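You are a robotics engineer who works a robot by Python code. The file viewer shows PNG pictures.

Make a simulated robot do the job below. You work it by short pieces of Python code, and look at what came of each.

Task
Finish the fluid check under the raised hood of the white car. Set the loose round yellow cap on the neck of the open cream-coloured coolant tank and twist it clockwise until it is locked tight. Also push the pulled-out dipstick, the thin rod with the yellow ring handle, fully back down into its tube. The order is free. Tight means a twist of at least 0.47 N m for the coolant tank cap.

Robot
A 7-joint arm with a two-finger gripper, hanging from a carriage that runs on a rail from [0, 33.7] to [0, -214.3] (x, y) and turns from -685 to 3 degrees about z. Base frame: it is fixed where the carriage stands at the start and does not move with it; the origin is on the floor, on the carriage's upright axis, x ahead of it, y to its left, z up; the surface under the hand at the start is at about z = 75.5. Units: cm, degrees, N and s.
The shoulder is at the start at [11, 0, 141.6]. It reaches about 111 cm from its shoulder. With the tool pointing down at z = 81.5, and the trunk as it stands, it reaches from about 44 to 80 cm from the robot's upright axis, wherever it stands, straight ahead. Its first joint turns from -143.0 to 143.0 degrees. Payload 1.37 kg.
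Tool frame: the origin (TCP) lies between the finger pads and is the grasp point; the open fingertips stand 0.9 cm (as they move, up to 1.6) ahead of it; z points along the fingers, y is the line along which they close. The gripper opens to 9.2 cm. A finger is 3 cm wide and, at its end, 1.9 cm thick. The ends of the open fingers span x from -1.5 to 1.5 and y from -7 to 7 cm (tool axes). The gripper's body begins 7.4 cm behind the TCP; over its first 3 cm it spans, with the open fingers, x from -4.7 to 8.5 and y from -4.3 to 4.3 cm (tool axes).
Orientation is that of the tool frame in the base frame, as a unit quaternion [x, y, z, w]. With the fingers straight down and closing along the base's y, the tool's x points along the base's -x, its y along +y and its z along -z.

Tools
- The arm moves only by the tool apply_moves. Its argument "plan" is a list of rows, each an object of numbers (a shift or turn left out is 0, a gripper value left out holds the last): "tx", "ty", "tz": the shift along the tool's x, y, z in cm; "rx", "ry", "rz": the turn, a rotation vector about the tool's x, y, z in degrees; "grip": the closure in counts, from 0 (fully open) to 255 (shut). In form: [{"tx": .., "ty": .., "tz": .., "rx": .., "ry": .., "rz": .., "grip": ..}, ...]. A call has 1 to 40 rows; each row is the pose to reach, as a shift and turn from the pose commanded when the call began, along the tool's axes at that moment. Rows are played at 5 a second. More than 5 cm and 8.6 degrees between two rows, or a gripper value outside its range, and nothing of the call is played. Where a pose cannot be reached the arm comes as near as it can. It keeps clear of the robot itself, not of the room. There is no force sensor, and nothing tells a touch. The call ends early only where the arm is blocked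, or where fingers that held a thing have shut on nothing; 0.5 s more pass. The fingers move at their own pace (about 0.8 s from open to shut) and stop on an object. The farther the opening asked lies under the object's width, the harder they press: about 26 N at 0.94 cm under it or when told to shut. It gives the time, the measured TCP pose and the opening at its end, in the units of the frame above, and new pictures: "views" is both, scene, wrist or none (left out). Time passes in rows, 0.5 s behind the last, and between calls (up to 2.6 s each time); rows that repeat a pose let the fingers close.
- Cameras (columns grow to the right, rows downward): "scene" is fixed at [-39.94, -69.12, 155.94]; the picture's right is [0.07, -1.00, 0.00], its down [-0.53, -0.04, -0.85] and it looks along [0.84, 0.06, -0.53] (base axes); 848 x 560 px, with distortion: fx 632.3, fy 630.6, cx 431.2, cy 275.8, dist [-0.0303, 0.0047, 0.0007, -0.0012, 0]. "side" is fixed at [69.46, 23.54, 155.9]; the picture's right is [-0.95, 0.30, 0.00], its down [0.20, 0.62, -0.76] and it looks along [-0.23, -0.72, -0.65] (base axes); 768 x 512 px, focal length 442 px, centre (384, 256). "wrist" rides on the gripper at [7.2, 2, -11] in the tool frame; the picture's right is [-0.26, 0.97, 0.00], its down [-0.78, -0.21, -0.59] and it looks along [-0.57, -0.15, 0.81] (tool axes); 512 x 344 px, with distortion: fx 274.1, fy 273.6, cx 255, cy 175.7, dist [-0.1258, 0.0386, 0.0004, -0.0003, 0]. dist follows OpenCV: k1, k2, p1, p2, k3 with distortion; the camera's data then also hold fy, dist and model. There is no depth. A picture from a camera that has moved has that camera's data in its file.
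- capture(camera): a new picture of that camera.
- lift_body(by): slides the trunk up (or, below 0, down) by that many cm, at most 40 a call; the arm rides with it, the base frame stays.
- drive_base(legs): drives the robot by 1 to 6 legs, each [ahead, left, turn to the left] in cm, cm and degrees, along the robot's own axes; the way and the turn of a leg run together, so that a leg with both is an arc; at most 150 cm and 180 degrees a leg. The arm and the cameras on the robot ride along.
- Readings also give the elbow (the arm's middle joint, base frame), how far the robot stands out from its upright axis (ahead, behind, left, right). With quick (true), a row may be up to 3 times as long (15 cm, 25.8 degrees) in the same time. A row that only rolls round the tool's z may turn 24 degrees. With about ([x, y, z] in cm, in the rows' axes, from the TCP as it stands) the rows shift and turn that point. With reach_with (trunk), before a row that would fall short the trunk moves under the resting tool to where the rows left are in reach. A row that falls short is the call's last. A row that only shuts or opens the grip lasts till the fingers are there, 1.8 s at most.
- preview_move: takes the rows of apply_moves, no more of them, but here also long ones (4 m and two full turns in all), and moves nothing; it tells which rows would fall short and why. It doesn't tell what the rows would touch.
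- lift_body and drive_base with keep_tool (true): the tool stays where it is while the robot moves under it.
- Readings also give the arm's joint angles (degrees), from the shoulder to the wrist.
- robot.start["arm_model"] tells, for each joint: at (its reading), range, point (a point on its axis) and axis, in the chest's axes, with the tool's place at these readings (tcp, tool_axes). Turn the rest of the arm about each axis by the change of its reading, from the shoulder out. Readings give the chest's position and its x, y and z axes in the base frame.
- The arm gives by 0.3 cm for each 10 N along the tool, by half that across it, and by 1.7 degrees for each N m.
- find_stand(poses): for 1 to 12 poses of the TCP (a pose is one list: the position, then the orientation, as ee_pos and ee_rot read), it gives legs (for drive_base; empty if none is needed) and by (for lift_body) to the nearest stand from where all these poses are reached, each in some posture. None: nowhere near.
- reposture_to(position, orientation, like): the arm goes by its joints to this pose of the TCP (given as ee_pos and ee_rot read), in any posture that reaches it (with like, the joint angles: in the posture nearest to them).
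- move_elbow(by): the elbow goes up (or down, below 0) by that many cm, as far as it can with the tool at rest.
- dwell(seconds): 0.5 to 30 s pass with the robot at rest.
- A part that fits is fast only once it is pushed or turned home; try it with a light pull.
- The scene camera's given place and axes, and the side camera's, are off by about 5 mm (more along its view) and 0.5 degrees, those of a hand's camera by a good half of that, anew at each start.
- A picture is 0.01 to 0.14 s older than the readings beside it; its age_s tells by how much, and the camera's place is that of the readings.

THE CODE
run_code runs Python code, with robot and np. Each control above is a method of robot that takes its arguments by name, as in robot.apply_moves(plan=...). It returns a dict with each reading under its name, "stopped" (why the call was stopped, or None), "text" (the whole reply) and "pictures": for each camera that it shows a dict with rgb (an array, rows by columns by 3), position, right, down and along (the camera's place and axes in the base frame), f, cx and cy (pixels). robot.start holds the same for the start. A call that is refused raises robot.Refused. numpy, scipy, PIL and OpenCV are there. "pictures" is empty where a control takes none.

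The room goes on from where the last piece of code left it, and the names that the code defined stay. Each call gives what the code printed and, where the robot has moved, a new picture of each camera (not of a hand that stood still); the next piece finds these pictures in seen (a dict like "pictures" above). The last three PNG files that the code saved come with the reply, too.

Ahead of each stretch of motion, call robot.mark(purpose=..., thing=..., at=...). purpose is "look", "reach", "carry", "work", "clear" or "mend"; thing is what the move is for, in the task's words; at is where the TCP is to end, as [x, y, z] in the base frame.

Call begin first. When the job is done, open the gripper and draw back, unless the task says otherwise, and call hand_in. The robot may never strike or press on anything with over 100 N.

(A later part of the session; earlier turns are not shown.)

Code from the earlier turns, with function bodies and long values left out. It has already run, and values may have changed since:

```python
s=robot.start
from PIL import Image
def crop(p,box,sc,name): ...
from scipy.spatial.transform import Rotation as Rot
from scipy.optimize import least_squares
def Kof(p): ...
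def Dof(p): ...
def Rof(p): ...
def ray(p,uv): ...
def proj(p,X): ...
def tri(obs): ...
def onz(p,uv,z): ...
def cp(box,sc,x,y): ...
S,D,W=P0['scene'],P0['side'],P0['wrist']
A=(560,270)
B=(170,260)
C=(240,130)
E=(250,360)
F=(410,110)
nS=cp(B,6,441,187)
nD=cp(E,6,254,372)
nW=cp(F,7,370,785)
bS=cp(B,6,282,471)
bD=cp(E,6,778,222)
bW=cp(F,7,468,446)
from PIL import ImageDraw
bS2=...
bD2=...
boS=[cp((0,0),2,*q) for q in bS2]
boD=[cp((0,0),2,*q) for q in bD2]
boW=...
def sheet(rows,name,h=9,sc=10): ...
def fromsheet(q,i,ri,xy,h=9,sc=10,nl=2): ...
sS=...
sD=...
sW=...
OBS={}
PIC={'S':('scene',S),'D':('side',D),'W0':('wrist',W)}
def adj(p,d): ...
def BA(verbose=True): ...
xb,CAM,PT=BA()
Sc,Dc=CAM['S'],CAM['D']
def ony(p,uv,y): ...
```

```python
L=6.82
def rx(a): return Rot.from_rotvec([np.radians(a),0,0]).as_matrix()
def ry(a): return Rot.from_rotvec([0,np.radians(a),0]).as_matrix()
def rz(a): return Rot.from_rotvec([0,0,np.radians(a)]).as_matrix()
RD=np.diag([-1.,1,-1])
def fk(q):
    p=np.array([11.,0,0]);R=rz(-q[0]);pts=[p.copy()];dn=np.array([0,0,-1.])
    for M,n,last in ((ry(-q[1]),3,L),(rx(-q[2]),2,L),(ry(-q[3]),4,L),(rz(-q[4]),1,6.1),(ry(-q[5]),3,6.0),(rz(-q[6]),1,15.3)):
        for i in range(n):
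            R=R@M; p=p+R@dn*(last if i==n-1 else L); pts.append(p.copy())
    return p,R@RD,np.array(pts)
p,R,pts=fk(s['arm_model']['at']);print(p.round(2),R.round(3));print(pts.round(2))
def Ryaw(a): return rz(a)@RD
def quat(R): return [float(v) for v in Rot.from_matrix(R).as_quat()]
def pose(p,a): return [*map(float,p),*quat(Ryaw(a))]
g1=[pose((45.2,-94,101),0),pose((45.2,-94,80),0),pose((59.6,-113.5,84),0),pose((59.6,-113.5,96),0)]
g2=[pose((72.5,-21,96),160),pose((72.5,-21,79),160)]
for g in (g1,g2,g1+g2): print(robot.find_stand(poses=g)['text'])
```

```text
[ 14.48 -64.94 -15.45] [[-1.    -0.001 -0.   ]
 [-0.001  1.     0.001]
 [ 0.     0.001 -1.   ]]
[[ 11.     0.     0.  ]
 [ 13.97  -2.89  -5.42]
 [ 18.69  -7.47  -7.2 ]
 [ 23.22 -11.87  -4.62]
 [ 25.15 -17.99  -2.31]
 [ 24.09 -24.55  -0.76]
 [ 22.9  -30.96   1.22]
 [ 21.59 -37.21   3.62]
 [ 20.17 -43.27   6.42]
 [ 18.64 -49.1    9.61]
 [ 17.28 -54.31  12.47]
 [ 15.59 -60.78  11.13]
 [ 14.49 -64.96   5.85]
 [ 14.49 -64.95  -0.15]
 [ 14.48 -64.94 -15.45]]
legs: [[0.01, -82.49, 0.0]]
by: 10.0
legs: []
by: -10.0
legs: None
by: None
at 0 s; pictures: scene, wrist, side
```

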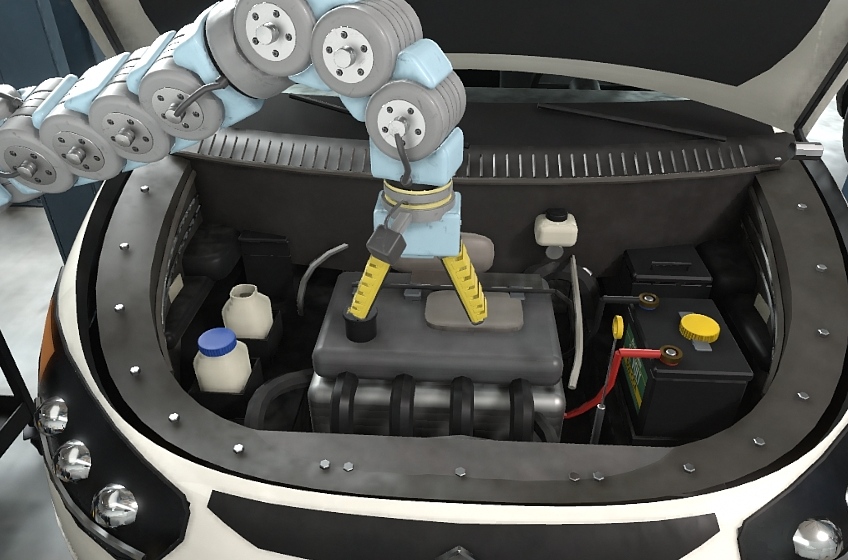

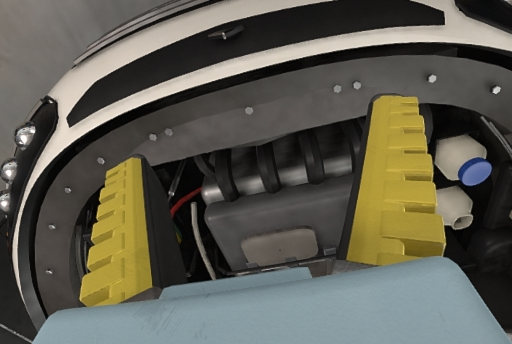

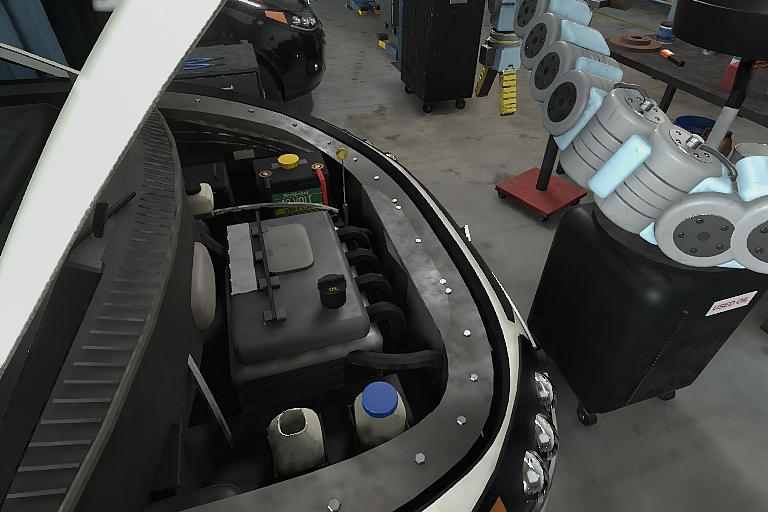

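```python
from scipy.optimize import minimize
def rx(a): a=np.radians(a);c,s_=np.cos(a),np.sin(a);return np.array([[1,0,0],[0,c,-s_],[0,s_,c]])
def ry(a): a=np.radians(a);c,s_=np.cos(a),np.sin(a);return np.array([[c,0,s_],[0,1,0],[-s_,0,c]])
def rz(a): a=np.radians(a);c,s_=np.cos(a),np.sin(a);return np.array([[c,-s_,0],[s_,c,0],[0,0,1]])
RG=np.array(s['arm_model']['range'])
def margin(r,z,planar=False):
    best=(-99,None)
    for q0 in ([0,15,0,0,0,-15,0],[0,-5,0,25,0,-28,0],[30,25,20,0,-20,-30,0])[:2 if planar else 3]:
        def eq(x):
            p,R,_=fk(x[:7]); return np.r_[p-[11+r,0,z],R[:2,2]*30]
        idx=[1,2,3,5]
        def ineq(x): return np.r_[x[idx]-RG[idx,0]-x[7],RG[idx,1]-x[idx]-x[7]]
        o=minimize(lambda x:-x[7],np.r_[q0,0.],constraints=[dict(type='eq',fun=eq),dict(type='ineq',fun=ineq)],method='SLSQP',options=dict(maxiter=100))
        if np.abs(eq(o.x)).max()<.05 and o.x[7]>best[0] and fk(o.x[:7])[1][2,2]<0: best=(o.x[7],o.x[:7])
    return best
rs=list(range(35,80,5));print('     ',rs)
for z in (117,110,103,97,90,84,78):
    print(z,[round(margin(r,z-133.06)[0],1) for r in rs])
for r,z in ((55,100),(55,80),(62,80),(62,97)): print(r,z,np.round(margin(r,z-133.06)[1],1))
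```

```text
[35, 40, 45, 50, 55, 60, 65, 70, 75]
117 [-99, -99, -99, -99, -99, -99, -99, np.float64(-4.6), -99]
110 [-99, np.float64(-68.6), -99, np.float64(-16.7), np.float64(-14.2), np.float64(-14.6), np.float64(-10.2), np.float64(-4.4), -99]
103 [-99, np.float64(-20.5), np.float64(-22.3), np.float64(-13.8), np.float64(-11.6), np.float64(-6.5), np.float64(-6.2), np.float64(4.8), -99]
97 [np.float64(-24.1), np.float64(-20.2), np.float64(-16.9), np.float64(-16.0), np.float64(-9.5), np.float64(-9.8), np.float64(3.5), np.float64(6.7), -99]
90 [np.float64(-18.3), np.float64(-16.5), np.float64(-14.4), np.float64(-12.0), np.float64(-9.4), np.float64(-2.4), np.float64(5.8), np.float64(3.3), -99]
84 [np.float64(-13.4), np.float64(-12.1), np.float64(-10.4), np.float64(-8.4), np.float64(-4.6), np.float64(-2.6), np.float64(9.0), np.float64(10.7), -99]
78 [np.float64(-8.7), np.float64(-7.7), np.float64(-6.2), np.float64(-3.9), np.float64(1.0), np.float64(6.3), np.float64(13.0), -99, -99]
55 100 [ -0.   15.7   0.   28.3   0.  -53.5   0. ]
55 80 [-40.4  37.8  36.8 -15.8 -36.5 -13.3   0. ]
62 80 [-41.9  29.8  28.8  -6.7   0.7 -21.    0. ]
62 97 [ -0.   18.3   0.   21.8   0.  -47.3  -0. ]
at 0 s; pictures: none, as the robot has not moved
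```

```python
def RY(a): return Rot.from_rotvec(np.outer(np.radians(a),[0,1,0])).as_matrix()
def RX(a): return Rot.from_rotvec(np.outer(np.radians(a),[1,0,0])).as_matrix()
G=np.array(np.meshgrid(np.arange(-24,37.1,.5),np.arange(0,36.1,1),np.arange(-17,37.1,.5),indexing='ij')).reshape(3,-1).T
R=np.tile(np.eye(3),(len(G),1,1));p=np.zeros((len(G),3))
for M,n in ((RY(-G[:,0]),3),(RX(-G[:,1]),2),(RY(-G[:,2]),4)):
    for i in range(n): R=R@M; p-=R[:,:,2]*L
d=-R[:,:,2]; p+=d*6.1
th=np.arccos(np.clip(-d[:,2],-1,1)); hd=d.copy(); hd[:,2]=0; hd/=np.linalg.norm(hd,axis=1,keepdims=True)+1e-9
for k in (2/3,1/3): p+=L*(hd*np.sin(th*k)[:,None]+np.outer(np.cos(th*k),[0,0,-1]))
p[:,2]-=21.3
q6=np.degrees(th)/3; Gr=np.hypot(p[:,0],p[:,1]); Gz=p[:,2]+133.06
Gm=np.min([G[:,0]+24,37-G[:,0],36-G[:,1],G[:,2]+17,37-G[:,2],39-q6],axis=0)
rs=list(range(33,76,3));print('   ',' '.join('%4d'%r for r in rs))
for z in range(121,54,-3):
    row=[]
    mz=np.abs(Gz-z)<.6
    for r in rs:
        m=mz&(np.abs(Gr-r)<.4)&(Gm>=0)
        row.append('%4d'%Gm[m].max() if m.any() else '   .')
    print('%3d'%z,' '.join(row))
print('branch q4<12')
for z in range(121,54,-3):
    row=[]
    mz=np.abs(Gz-z)<.6
    for r in rs:
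        m=mz&(np.abs(Gr-r)<.4)&(Gm>=0)&(G[:,0]>G[:,2]+10)
        row.append('%4d'%Gm[m].max() if m.any() else '   .')
    print('%3d'%z,' '.join(row))
```

```text
33   36   39   42   45   48   51   54   57   60   63   66   69   72   75
121    .    .    .    .    .    .    .    .    .    .    .    .    .    .    .
118    .    .    .    .    .    .    .    .    .    .    .    .    0    .    .
115    .    .    .    .    .    .    .    .    .    .    0    0    1    1    .
112    .    .    .    .    .    .    .    .    .    .    1    1    2    2    .
109    .    .    .    .    .    .    .    .    .    .    1    2    2    3    .
106    .    .    .    .    .    .    .    .    .    .    1    3    3    4    .
103    .    .    .    .    .    .    .    .    .    .    0    4    4    5    .
100    .    .    .    .    .    .    .    .    .    .    0    5    5    5    .
 97    .    .    .    .    .    .    .    .    .    .    1    6    6    6    .
 94    .    .    .    .    .    .    .    .    .    .    1    7    7    7    .
 91    .    .    .    .    .    .    .    .    .    0    2    8    8    8    .
 88    .    0    .    .    .    .    .    .    0    1    4    9    9    9    .
 85    .    0    0    0    0    0    0    1    1    2    6   10   10    .    .
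 82    0    1    1    1    1    1    2    2    2    4    7   11   11    .    .
 79    1    2    2    2    2    2    3    3    4    6   10   12   12    .    .
 76    3    3    3    3    4    4    4    4    5    8   12   13    .    .    .
 73    4    4    4    5    5    5    5    6    7   10   14   14    .    .    .
 70    5    5    6    6    6    6    7    8    9   13   15    .    .    .    .
 67    6    7    7    7    7    8    8    9   11   16   16    .    .    .    .
 64    8    8    8    9    9    9   10   11   14   17    .    .    .    .    .
 61   10   10   10   10   11   11   12   14   18   17    .    .    .    .    .
 58   11   11   12   12   12   13   14   18   18    .    .    .    .    .    .
 55   13   13   13   14   14   15   18   19    .    .    .    .    .    .    .
branch q4<12
121    .    .    .    .    .    .    .    .    .    .    .    .    .    .    .
118    .    .    .    .    .    .    .    .    .    .    .    .    0    .    .
115    .    .    .    .    .    .    .    .    .    .    0    0    1    1    .
112    .    .    .    .    .    .    .    .    .    .    1    1    2    2    .
109    .    .    .    .    .    .    .    .    .    .    1    2    2    3    .
106    .    .    .    .    .    .    .    .    .    .    1    3    3    4    .
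103    .    .    .    .    .    .    .    .    .    .    0    4    4    5    .
100    .    .    .    .    .    .    .    .    .    .    0    5    5    5    .
 97    .    .    .    .    .    .    .    .    .    .    1    6    6    6    .
 94    .    .    .    .    .    .    .    .    .    .    1    7    7    7    .
 91    .    .    .    .    .    .    .    .    .    .    2    8    8    8    .
 88    .    .    .    .    .    .    .    .    .    .    4    9    9    9    .
 85    .    .    .    .    .    .    .    .    .    1    6   10   10    .    .
 82    .    .    .    .    .    .    .    .    0    4    7   11   11    .    .
 79    .    .    .    .    .    .    .    .    3    6   10   12   12    .    .
 76    .    .    .    .    .    .    .    2    5    8   12   13    .    .    .
 73    .    .    .    .    .    .    1    3    6   10   14   14    .    .    .
 70    .    .    .    .    .    0    2    5    8   13   15    .    .    .    .
 67    .    .    .    .    .    2    4    7   10   16   16    .    .    .    .
 64    .    .    .    .    1    4    6   10   14   17    .    .    .    .    .
 61    .    .    .    1    3    6    9   13   18   17    .    .    .    .    .
 58    .    0    2    4    6    8   12   18   18    .    .    .    .    .    .
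 55    0    2    4    6    9   12   18   19    .    .    .    .    .    .    .
at 0 s; pictures: none, as the robot has not moved
```

```python
print('drainer wheels',onz(Dc,(587,420),0).round(0),onz(Dc,(667,398),0).round(0))
LOG=[]
def show(r):
    global last
    last=r; LOG.append({k:v for k,v in r.items() if k!='pictures'})
    R=Rot.from_quat(r['ee_rot']).as_matrix()@RD.T
    print('t',r['time_s'],'pos',r['ee_pos'],'yaw %.2f'%np.degrees(np.arctan2(R[1,0],R[0,0])),'tilt',np.degrees(R[:2,2]).round(2),'w',r['grip_width'],'q',r['joint angles'],'chest',r['chest position'],'stop',r['stopped'])
robot.mark(purpose='reach',thing='dipstick',at=[44.2,-95.0,102.0])
r=robot.drive_base(legs=[[0,-37.7,0]]); show(r); print(r['text'])
```

```text
drainer wheels [-33. -36.   0.] [-69. -35.   0.]
t 2.5 pos [14.03, -103.26, 117.65] yaw -0.34 tilt [0. 0.] w 9.15 q [44.2, 37.4, 26.5, 3.9, -20.0, -39.3, -104.7] chest [0.13, -38.2, 133.07] stop None
time_s: 2.5
ee_pos: [14.03, -103.26, 117.65]
ee_rot: [0.003, 1.0, 0.0, 0.0]
grip_width: 9.15
joint angles: [44.2, 37.4, 26.5, 3.9, -20.0, -39.3, -104.7]
elbow: [19.9, -81.5, 139.58]
trunk travel left (down, up): [-24.8, 33.3]
robot x, y, heading: [-0.1, -38.16, -0.3]
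stands out: [35.0, 14.0, 10.9, 72.0]
chest position: [0.13, -38.2, 133.07]
chest axes: [[1.0, -0.0077, 0.0], [0.0077, 1.0, 0.0001], [0.0, -0.0001, 1.0]]
at 3 s; pictures: scene, wrist, side
```

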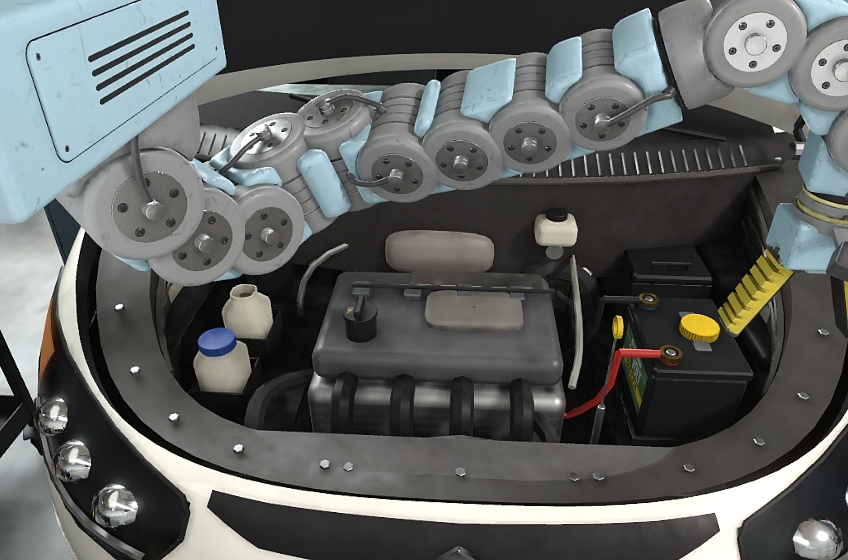

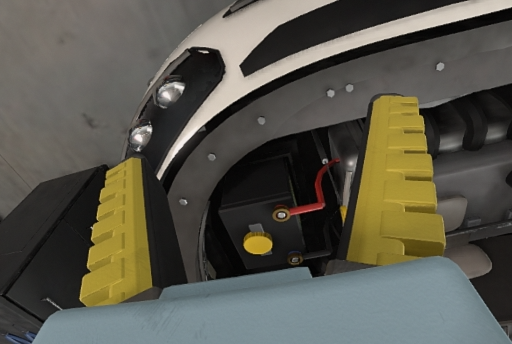

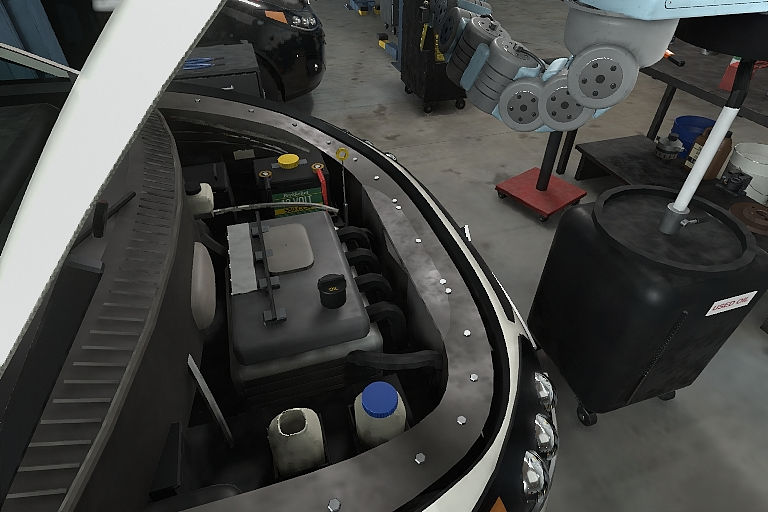

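```python
P1=dict(seen); W1=P1['wrist']; print({k:v for k,v in W1.items() if k!='rgb'})
def predicted(p,names):
    c=adj(p,xb[12:18]); return [tuple(proj(c,PT[n])[0]) for n in names]
n1=['b7','b8','b9','b10','b11','b12','t+','t-','tube','cap']
pr1=predicted(W1,n1); sheet([(W1,pr1)],'a.png')
crop(W1,(230,140,370,280),7,'b.png')
print('oil cap',tri([(Sc,(360,300)),(Dc,(332,277))]))
CMD=dict(p=np.array(last['ee_pos']),R=Rot.from_quat(last['ee_rot']).as_matrix(),yaw=-0.34)
def rows(wps):
    out=[]
    for p,a,g in wps:
        t=CMD['R'].T@(np.array(p)-CMD['p']); rv=np.degrees(Rot.from_matrix(CMD['R'].T@Ryaw(a)).as_rotvec())
        d=dict(zip(('tx','ty','tz','rx','ry','rz'),map(float,np.r_[t,rv])))
        if g is not None: d['grip']=int(round(g))
        out.append(d)
    return out
def go(wps,**k):
    r=robot.apply_moves(plan=rows(wps),**k)
    CMD.update(p=np.array(wps[-1][0],float),R=Ryaw(wps[-1][1]),yaw=wps[-1][1]); show(r)
    if r['stopped']: print(r['text'])
    return r
def bez(ctrl,n,ease=True):
    ctrl=np.array(ctrl,float); u=np.linspace(0,1,400)[:,None]; from math import comb
    m=len(ctrl)-1; c=sum(comb(m,i)*u**i*(1-u)**(m-i)*ctrl[i] for i in range(m+1))
    sl=np.r_[0,np.cumsum(np.linalg.norm(np.diff(c,axis=0),axis=1))]
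    t=np.arange(1,n+1)/n; e=.5*t+.5*(3*t*t-2*t**3) if ease else t
    return np.array([np.interp(e*sl[-1],sl,c[:,j]) for j in range(3)]).T,e
pp,e=bez([CMD['p'],(28,-103.5,114),(43,-97,109),(44.2,-95,102)],11)
wp=[(p,CMD['yaw']*(1-t),255*min(1,t*1.3)) for p,t in zip(pp,e)]
print([round(float(np.hypot(p[0]-11,p[1]+38.1)),1) for p in pp])
print(robot.preview_move(plan=rows(wp+[((44.2,-95,z),0,None) for z in (97,92,87,83,80)]))['text'])
```

```text
{'position': array([   6.81, -101.22,  128.67]), 'right': array([2.688e-01, 9.632e-01, 7.000e-04]), 'down': array([ 0.7783, -0.2177,  0.5889]), 'along': array([ 0.5674, -0.1577, -0.8082]), 'f': 274.1, 'cx': 255.0, 'cy': 175.7, 'fy': 273.6, 'dist': array([-0.1258,  0.0386,  0.0004, -0.0003,  0.    ]), 'model': 'radial', 'age_s': 0.024}
oil cap (array([ 57.83, -49.88,  87.71]), [0.37, 0.37])
[65.3, 65.5, 65.6, 65.7, 65.8, 65.9, 66.1, 66.2, 66.2, 66.1, 65.9]
every row is in reach
at 3 s; pictures: scene, wrist, side, a.png, b.png
```

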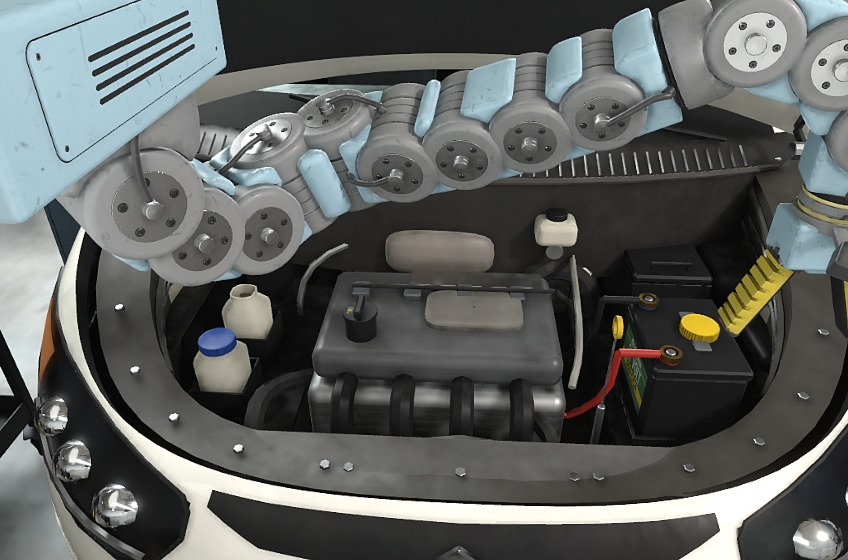

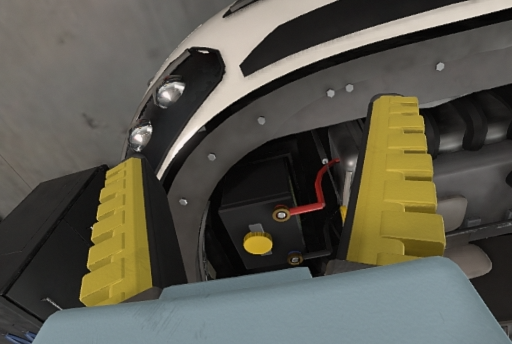

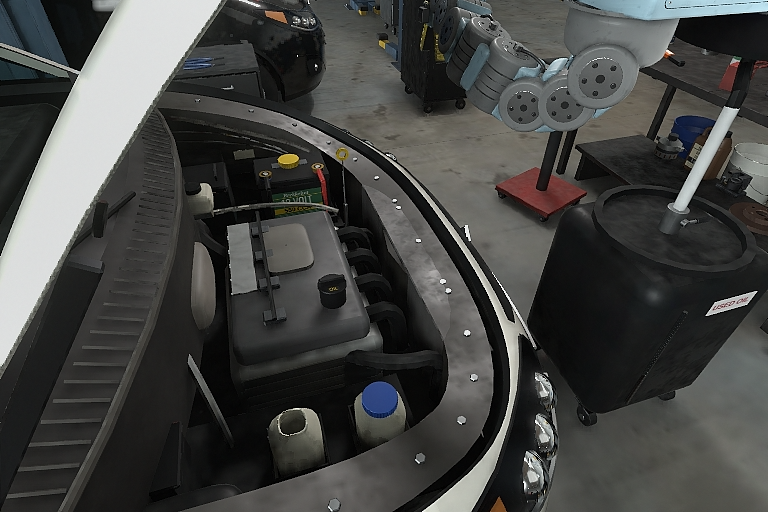

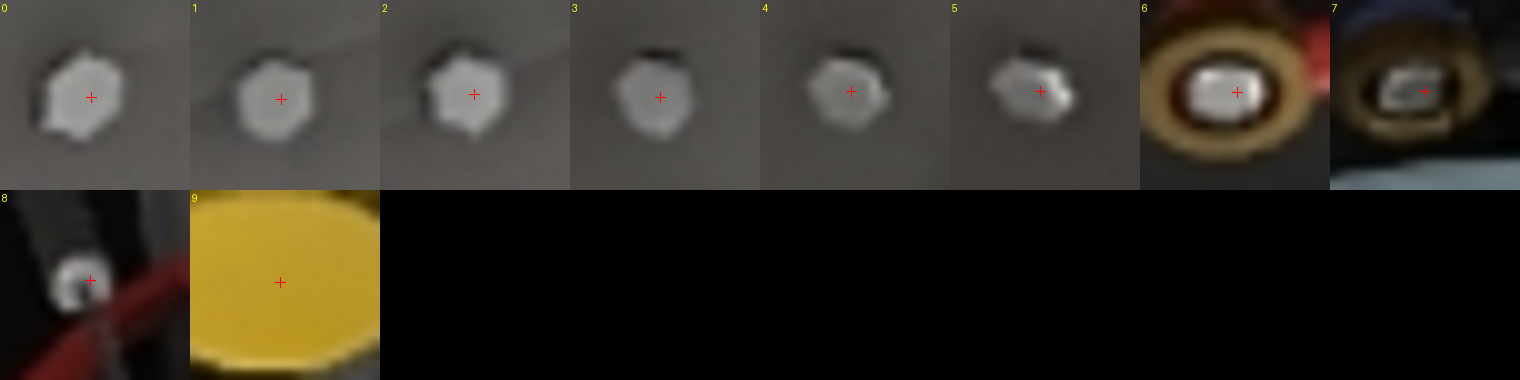

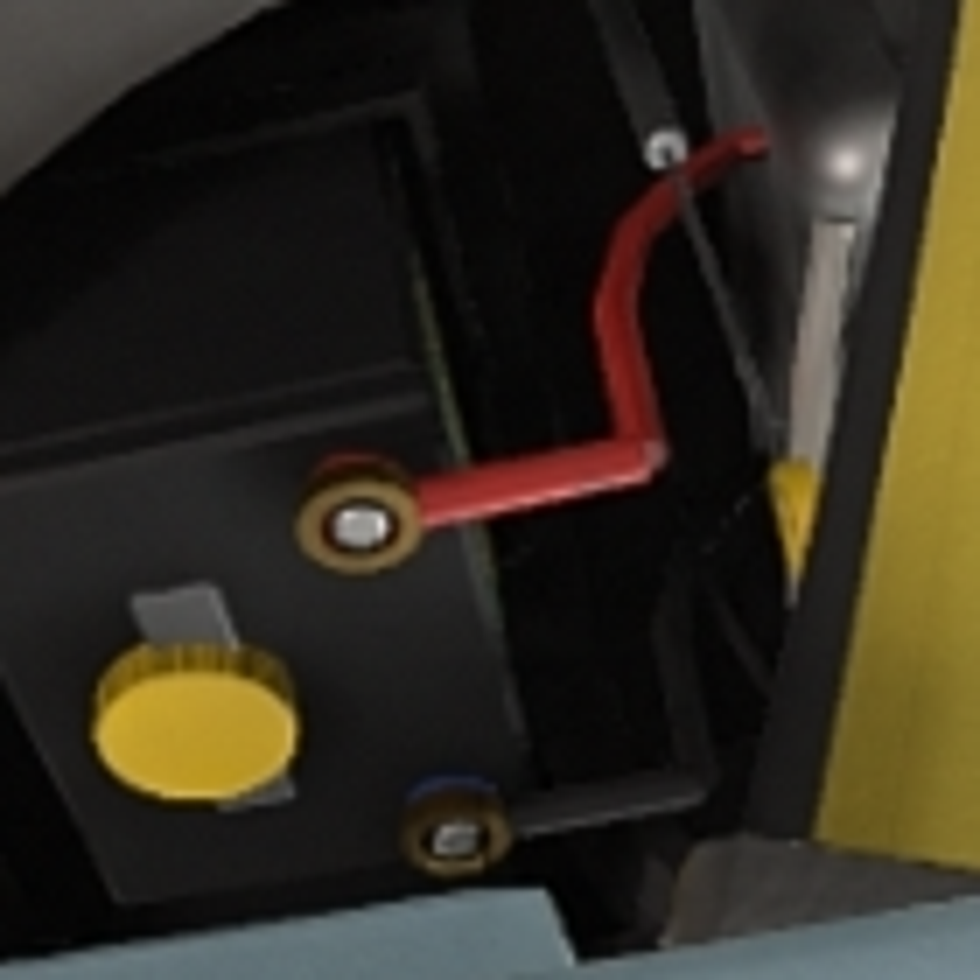

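```python
PIC['W1']=('wrist',W1)
for i,(n,xy) in enumerate(zip(n1,[(85,96),(275,101),(468,95),(655,98),(846,93),(1029,91),(1225,94),(1413,92),(81,282)])):
    OBS[n].append(('W1',fromsheet(pr1[i],i,0,xy),.4))
OBS['cap'].append(('W1',cp((230,140),7,196,734),.4))
xb,CAM,PT=BA(False); print({k:PT[k].round(2) for k in ('ring','tube','cap','neck')})
tx,ty=PT['ring'][:2]
pp,e=bez([CMD['p'],(28,-103.5,114),(43,-97,109),(tx,ty,102)],11)
wp=[(p,CMD['yaw']*(1-t),255*min(1,t*1.3)) for p,t in zip(pp,e)]
robot.mark(purpose='reach',thing='dipstick',at=[float(tx),float(ty),102.0])
r=go(wp)
```

```text
{'ring': array([ 44.28, -95.17,  93.78]), 'tube': array([ 44.32, -95.03,  75.83]), 'cap': array([  58.79, -115.07,   84.19]), 'neck': array([ 72.11, -21.74,  79.49])}
t 5.2 pos [44.33, -95.2, 101.87] yaw -0.11 tilt [ 0.23 -0.23] w 0.0 q [13.5, 33.3, 30.4, 0.9, -8.9, -32.9, -75.6] chest [0.02, -38.24, 133.17] stop None
at 5 s; pictures: scene, wrist, side
```

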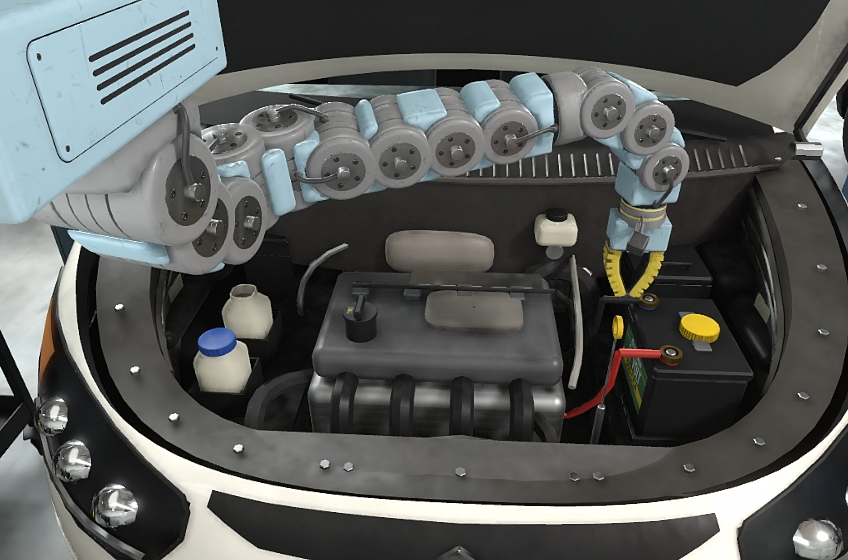

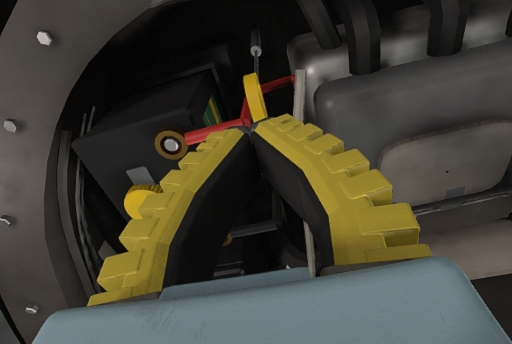

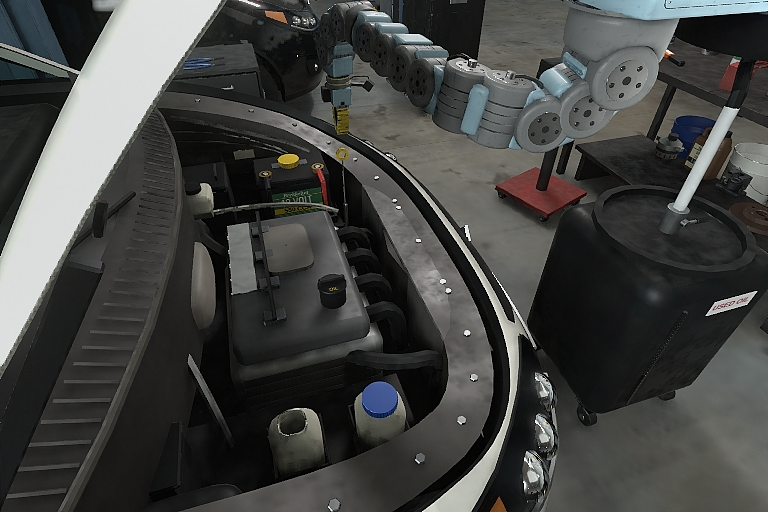

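```python
P2=dict(seen); W2=P2['wrist']
crop(P2['scene'],(585,235,685,350),9,'a.png')
crop(W2,(200,20,320,160),7,'b.png')
n2=['b11','b12','b13','b14','t+','tube']
pr2=predicted(W2,n2); sheet([(W2,pr2)],'c.png',h=12,sc=8)
print(pr2,predicted(W2,['ring']))
print(proj(CAM['S'],[np.array(last['ee_pos'])-[0,0,d] for d in (0,1,2)]))
```

```text
[(np.float64(44.08429502804532), np.float64(37.15602194505891)), (np.float64(10.029935314817294), np.float64(125.58789231826557)), (np.float64(5.223975096851973), np.float64(222.28953437738386)), (np.float64(31.26950437619459), np.float64(310.2676106995201)), (np.float64(172.57851174141723), np.float64(145.1603835908568)), (np.float64(257.28293632179617), np.float64(51.27873653811396))] [(np.float64(257.524444040444), np.float64(101.45899403647064))]
[[625.90781984 285.26116039]
 [624.86611473 290.53577919]
 [623.83453507 295.75440423]]
at 5 s; pictures: a.png, b.png, c.png
```

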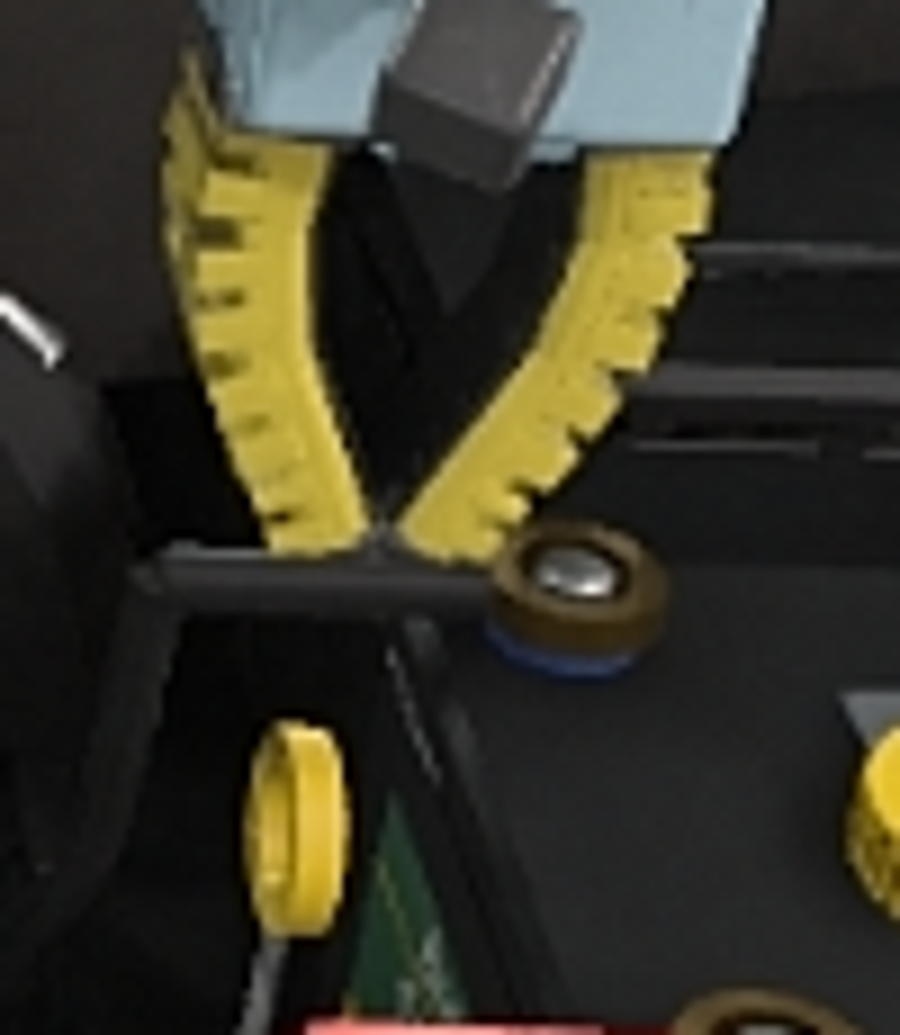

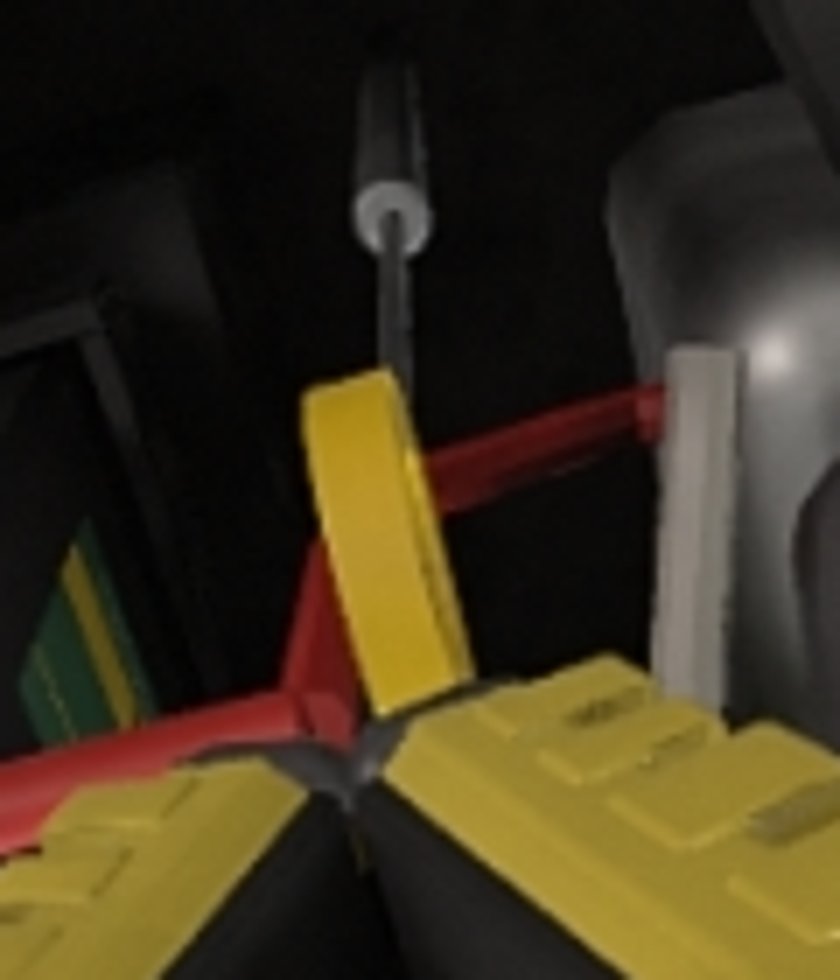

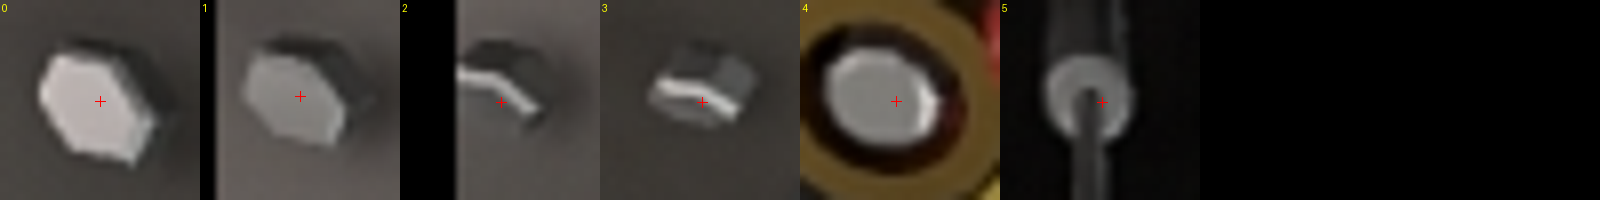

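```python
PIC['W2']=('wrist',W2)
for i,(n,xy) in enumerate(zip(n2,[(90,108),(290,101),None,(690,107),(875,101),(1088,99)])):
    if xy: OBS[n].append(('W2',fromsheet(pr2[i],i,0,xy,h=12,sc=8),.4))
OBS['ring'].append(('W2',cp((200,20),7,392,572),1.0))
xb,CAM,PT=BA(False); print(xb[:36].reshape(-1,6).round(2)); print({k:PT[k].round(2) for k in ('ring','tube','cap','neck')})
c=CAM['W2']
a=onz(c,cp((200,20),7,346,381),PT['ring'][2]-.4); b=onz(c,cp((200,20),7,410,698),PT['ring'][2]+1.9)
print(a,b,np.degrees(np.arctan2(*(b-a)[[1,0]])))
o=CAM['S']['position']; print('ring dia',(935-720)/9/632*np.dot(PT['ring']-o,CAM['S']['along']))
def onx(p,uv,x):
    o,d=ray(p,uv); return (o+d*(x-o[0])/d[0])
for q in [(380,535),(315,562),(445,568)]: print(onx(CAM['S'],cp((585,235),9,*q),last['ee_pos'][0]-1.4)-last['ee_pos'])
for q in [(352,770),(235,745),(480,678)]: print(onx(c,cp((200,20),7,*q),last['ee_pos'][0]-1.4)-last['ee_pos'])
```

```text
[[ 0.   -0.05 -0.38  0.16 -0.77 -0.36]
 [ 0.28 -0.15 -0.46 -0.33 -0.24  0.3 ]
 [-0.    0.03  0.4   0.17  0.19 -0.09]
 [-0.02  0.01  0.02  0.02  0.03 -0.01]
 [-0.02  0.   -0.01  0.01  0.02  0.02]
 [ 0.03 -0.01  0.   -0.01 -0.03 -0.02]]
{'ring': array([ 44.22, -95.32,  93.84]), 'tube': array([ 44.23, -95.24,  75.92]), 'cap': array([  58.71, -115.29,   84.27]), 'neck': array([ 72.18, -21.99,  79.47])}
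[ 42.31326792 -95.24200986  93.43577168] [ 44.78854912 -95.28182648  95.73577168] -0.9215628747539228
ring dia 3.909634285341274
[-1.4        -0.14943025 -0.70007946]
[-1.4         0.87586994 -1.30788126]
[-1.4        -1.38329454 -1.34763587]
[-1.4        -0.04544156 -0.97253667]
[-1.4        -0.94346954 -1.86643457]
[-1.4         0.89320075 -1.9413769 ]
at 5 s; pictures: none, as the robot has not moved
```

```python
tx,ty=44.2,-95.27
zs=[100,98.2,97,95.5,93.5,91.5,89.5,87.5,85.7,84.2,83,82.1,81.4,81.0,80.8]
robot.mark(purpose='work',thing='dipstick',at=[tx,ty,80.8])
r=go([((tx,ty,z),0,None) for z in zs],views='both')
crop(r['pictures']['scene'],(555,320,655,450),8,'a.png')
crop(r['pictures']['wrist'],(200,20,320,160),7,'b.png')
```

```text
t 8.5 pos [43.95, -95.27, 81.57] yaw -0.23 tilt [ 0.11 -0.23] w 0.0 q [27.6, 28.0, 21.4, -3.4, 4.2, -24.2, -71.7] chest [0.06, -38.26, 133.19] stop None
at 9 s; pictures: scene, wrist, side, a.png, b.png
```

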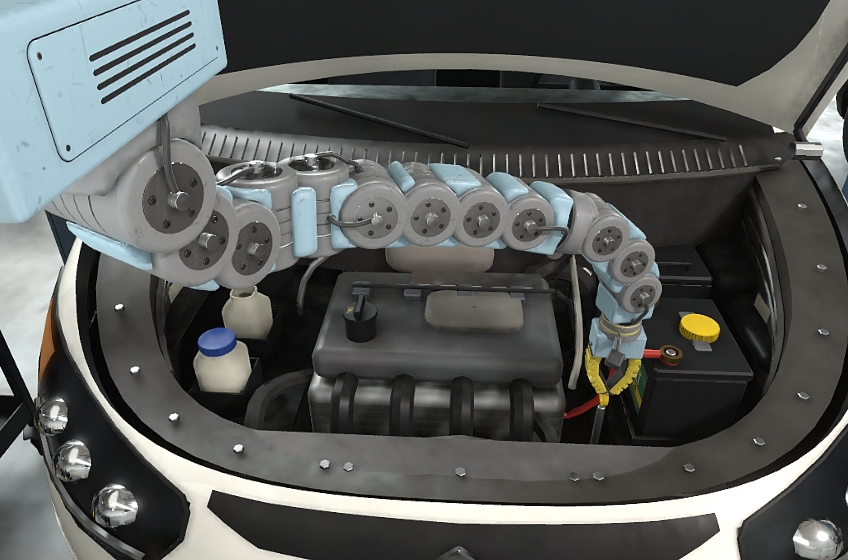

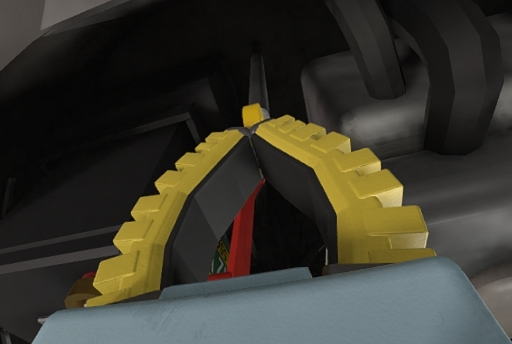

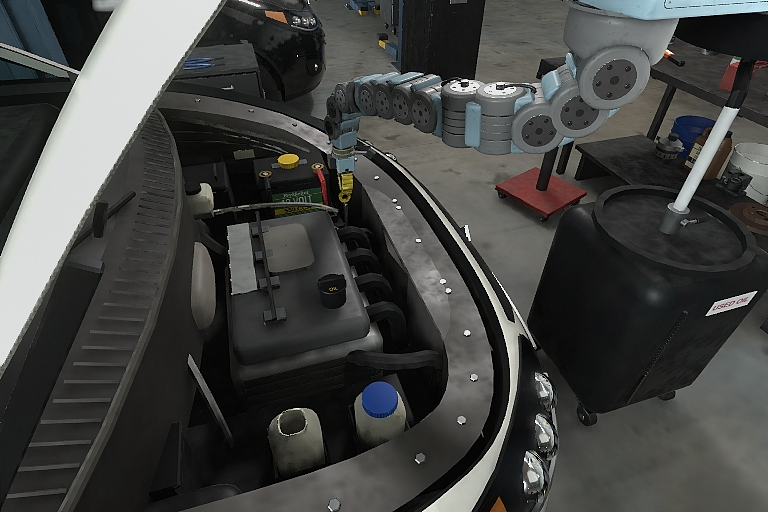

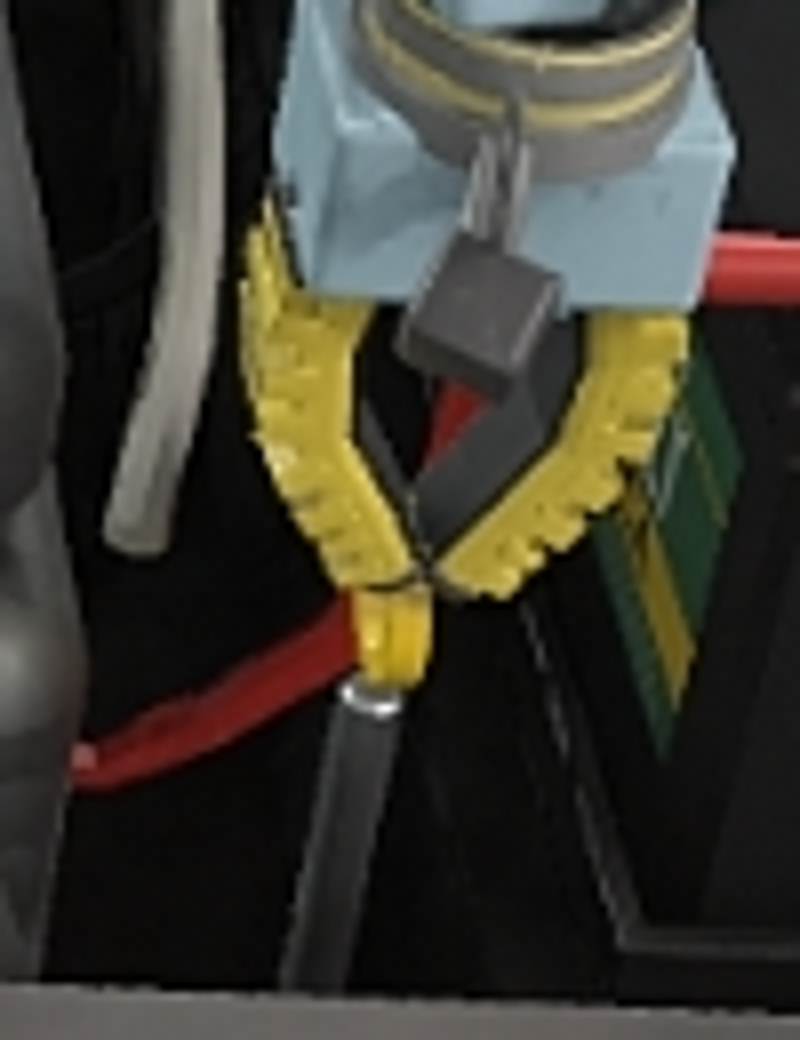

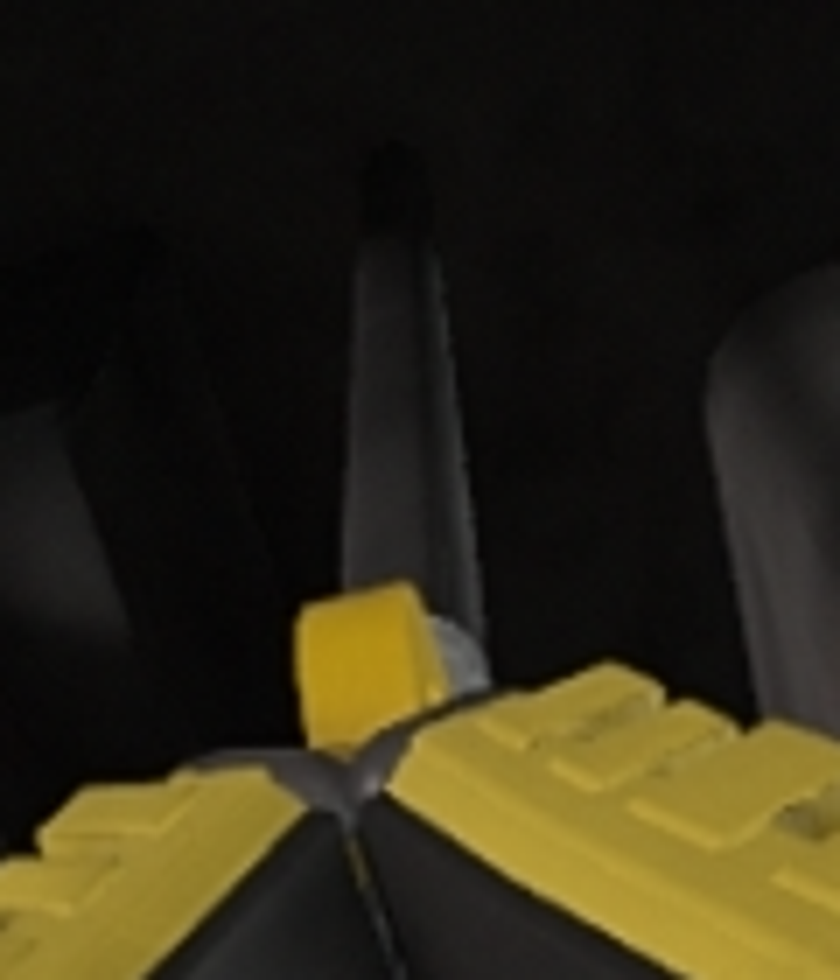

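```python
P3=dict(seen)
def ringpts(zc,r=1.95):
    t=np.linspace(0,2*np.pi,100)
    return np.vstack([np.c_[PT['ring'][0]+r*np.cos(t),np.full(100,PT['ring'][1]+dy),zc+r*np.sin(t)] for dy in (-.4,.4)])
print('before',proj(CAM['S'],ringpts(PT['ring'][2]))[:,1].max(),proj(CAM['S'],ringpts(PT['ring'][2]))[:,1].min(),cp((585,235),9,300,936),cp((585,235),9,300,720))
for zc in (77.85,78.1,78.35,78.6): print(zc,proj(CAM['S'],ringpts(zc))[:,1].max())
print(cp((555,320),8,398,688))
def avg(cam,n=6):
    ps=[robot.capture(camera=cam)['pictures'][cam] for _ in range(n)]
    q=dict(ps[0]); q['rgb']=np.mean([p['rgb'] for p in ps],axis=0).round().astype(np.uint8); return q
def over(p,box,sc,name,curves=(),gamma=1):
    im=Image.fromarray((255*(p['rgb']/255.)**gamma).astype(np.uint8)).crop(box); im=im.resize((im.width*sc,im.height*sc),Image.BICUBIC); d=ImageDraw.Draw(im)
    for pts,col in curves:
        for u,v in pts:
            x,y=(u-box[0]+.5)*sc,(v-box[1]+.5)*sc; d.ellipse((x-1,y-1,x+1,y+1),fill=col)
    im.save(name)
over(P3['side'],(328,180,364,220),20,'a.png',[(proj(CAM['D'],ringpts(77.87)),'red'),(proj(CAM['D'],PT['tube']),'cyan')],.7)
over(P3['scene'],(585,385,621,420),20,'b.png',[(proj(CAM['S'],ringpts(77.87)),'red'),(proj(CAM['S'],PT['tube']),'cyan')],.7)
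```

```text
before 338.5612265504733 314.64191628578124 (617.8888888888889, 338.55555555555554) (617.8888888888889, 314.55555555555554)
77.85 409.69682730356794
78.1 408.66838809787436
78.35 407.6374331551041
78.6 406.6039537299239
(604.3125, 405.5625)
at 9 s; pictures: a.png, b.png
```

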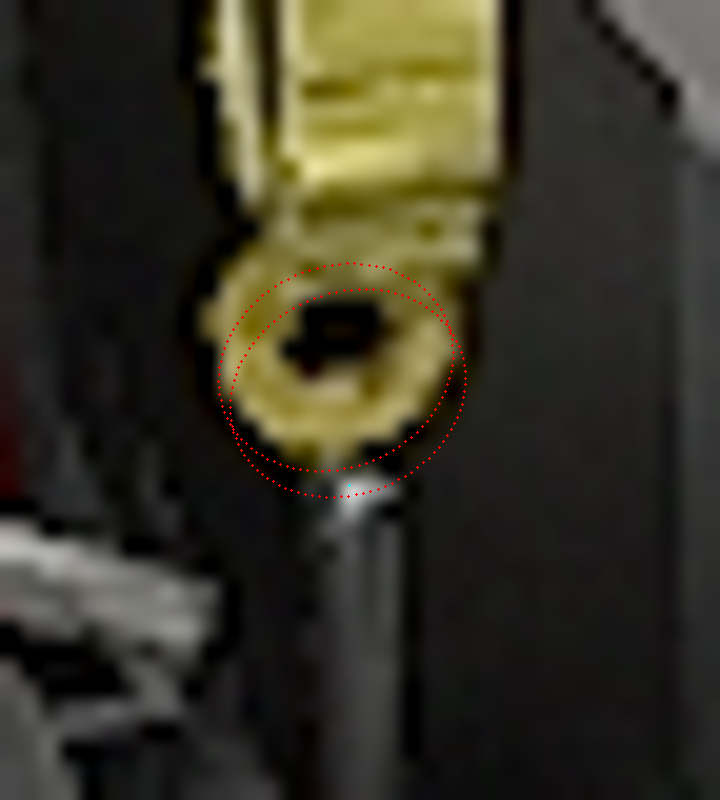

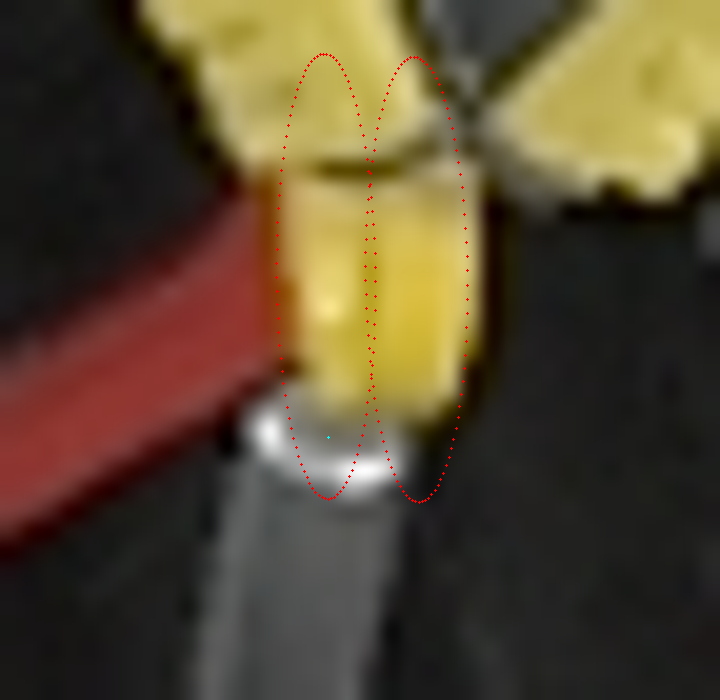

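```python
robot.mark(purpose='work',thing='dipstick',at=[tx,ty,80.3])
r=go([((tx,ty,z),0,None) for z in (80.5,80.3)],views='both')
P4=r['pictures']
over(P4['scene'],(585,385,621,420),20,'b.png',[(proj(CAM['S'],ringpts(78.85)),'red'),(proj(CAM['S'],PT['tube']),'cyan')],.7)
def yel(p,x0,x1,y0,y1):
    a=p['rgb'][y0:y1,x0:x1].astype(float); return a[...,0].mean(1).round(0)
print(yel(P3['scene'],603,607,400,410));print(yel(P4['scene'],603,607,400,410))
```

```text
t 9.2 pos [44.13, -95.44, 81.3] yaw -0.23 tilt [ 0.11 -0.34] w 0.18 q [28.1, 27.8, 21.0, -3.2, 4.5, -24.3, -71.5] chest [0.04, -38.28, 133.19] stop None
[192. 188. 182. 170. 150. 107.  66.  69. 116.  43.]
[192. 188. 182. 169. 150. 106.  66.  69. 116.  43.]
at 9 s; pictures: scene, wrist, side, b.png
```

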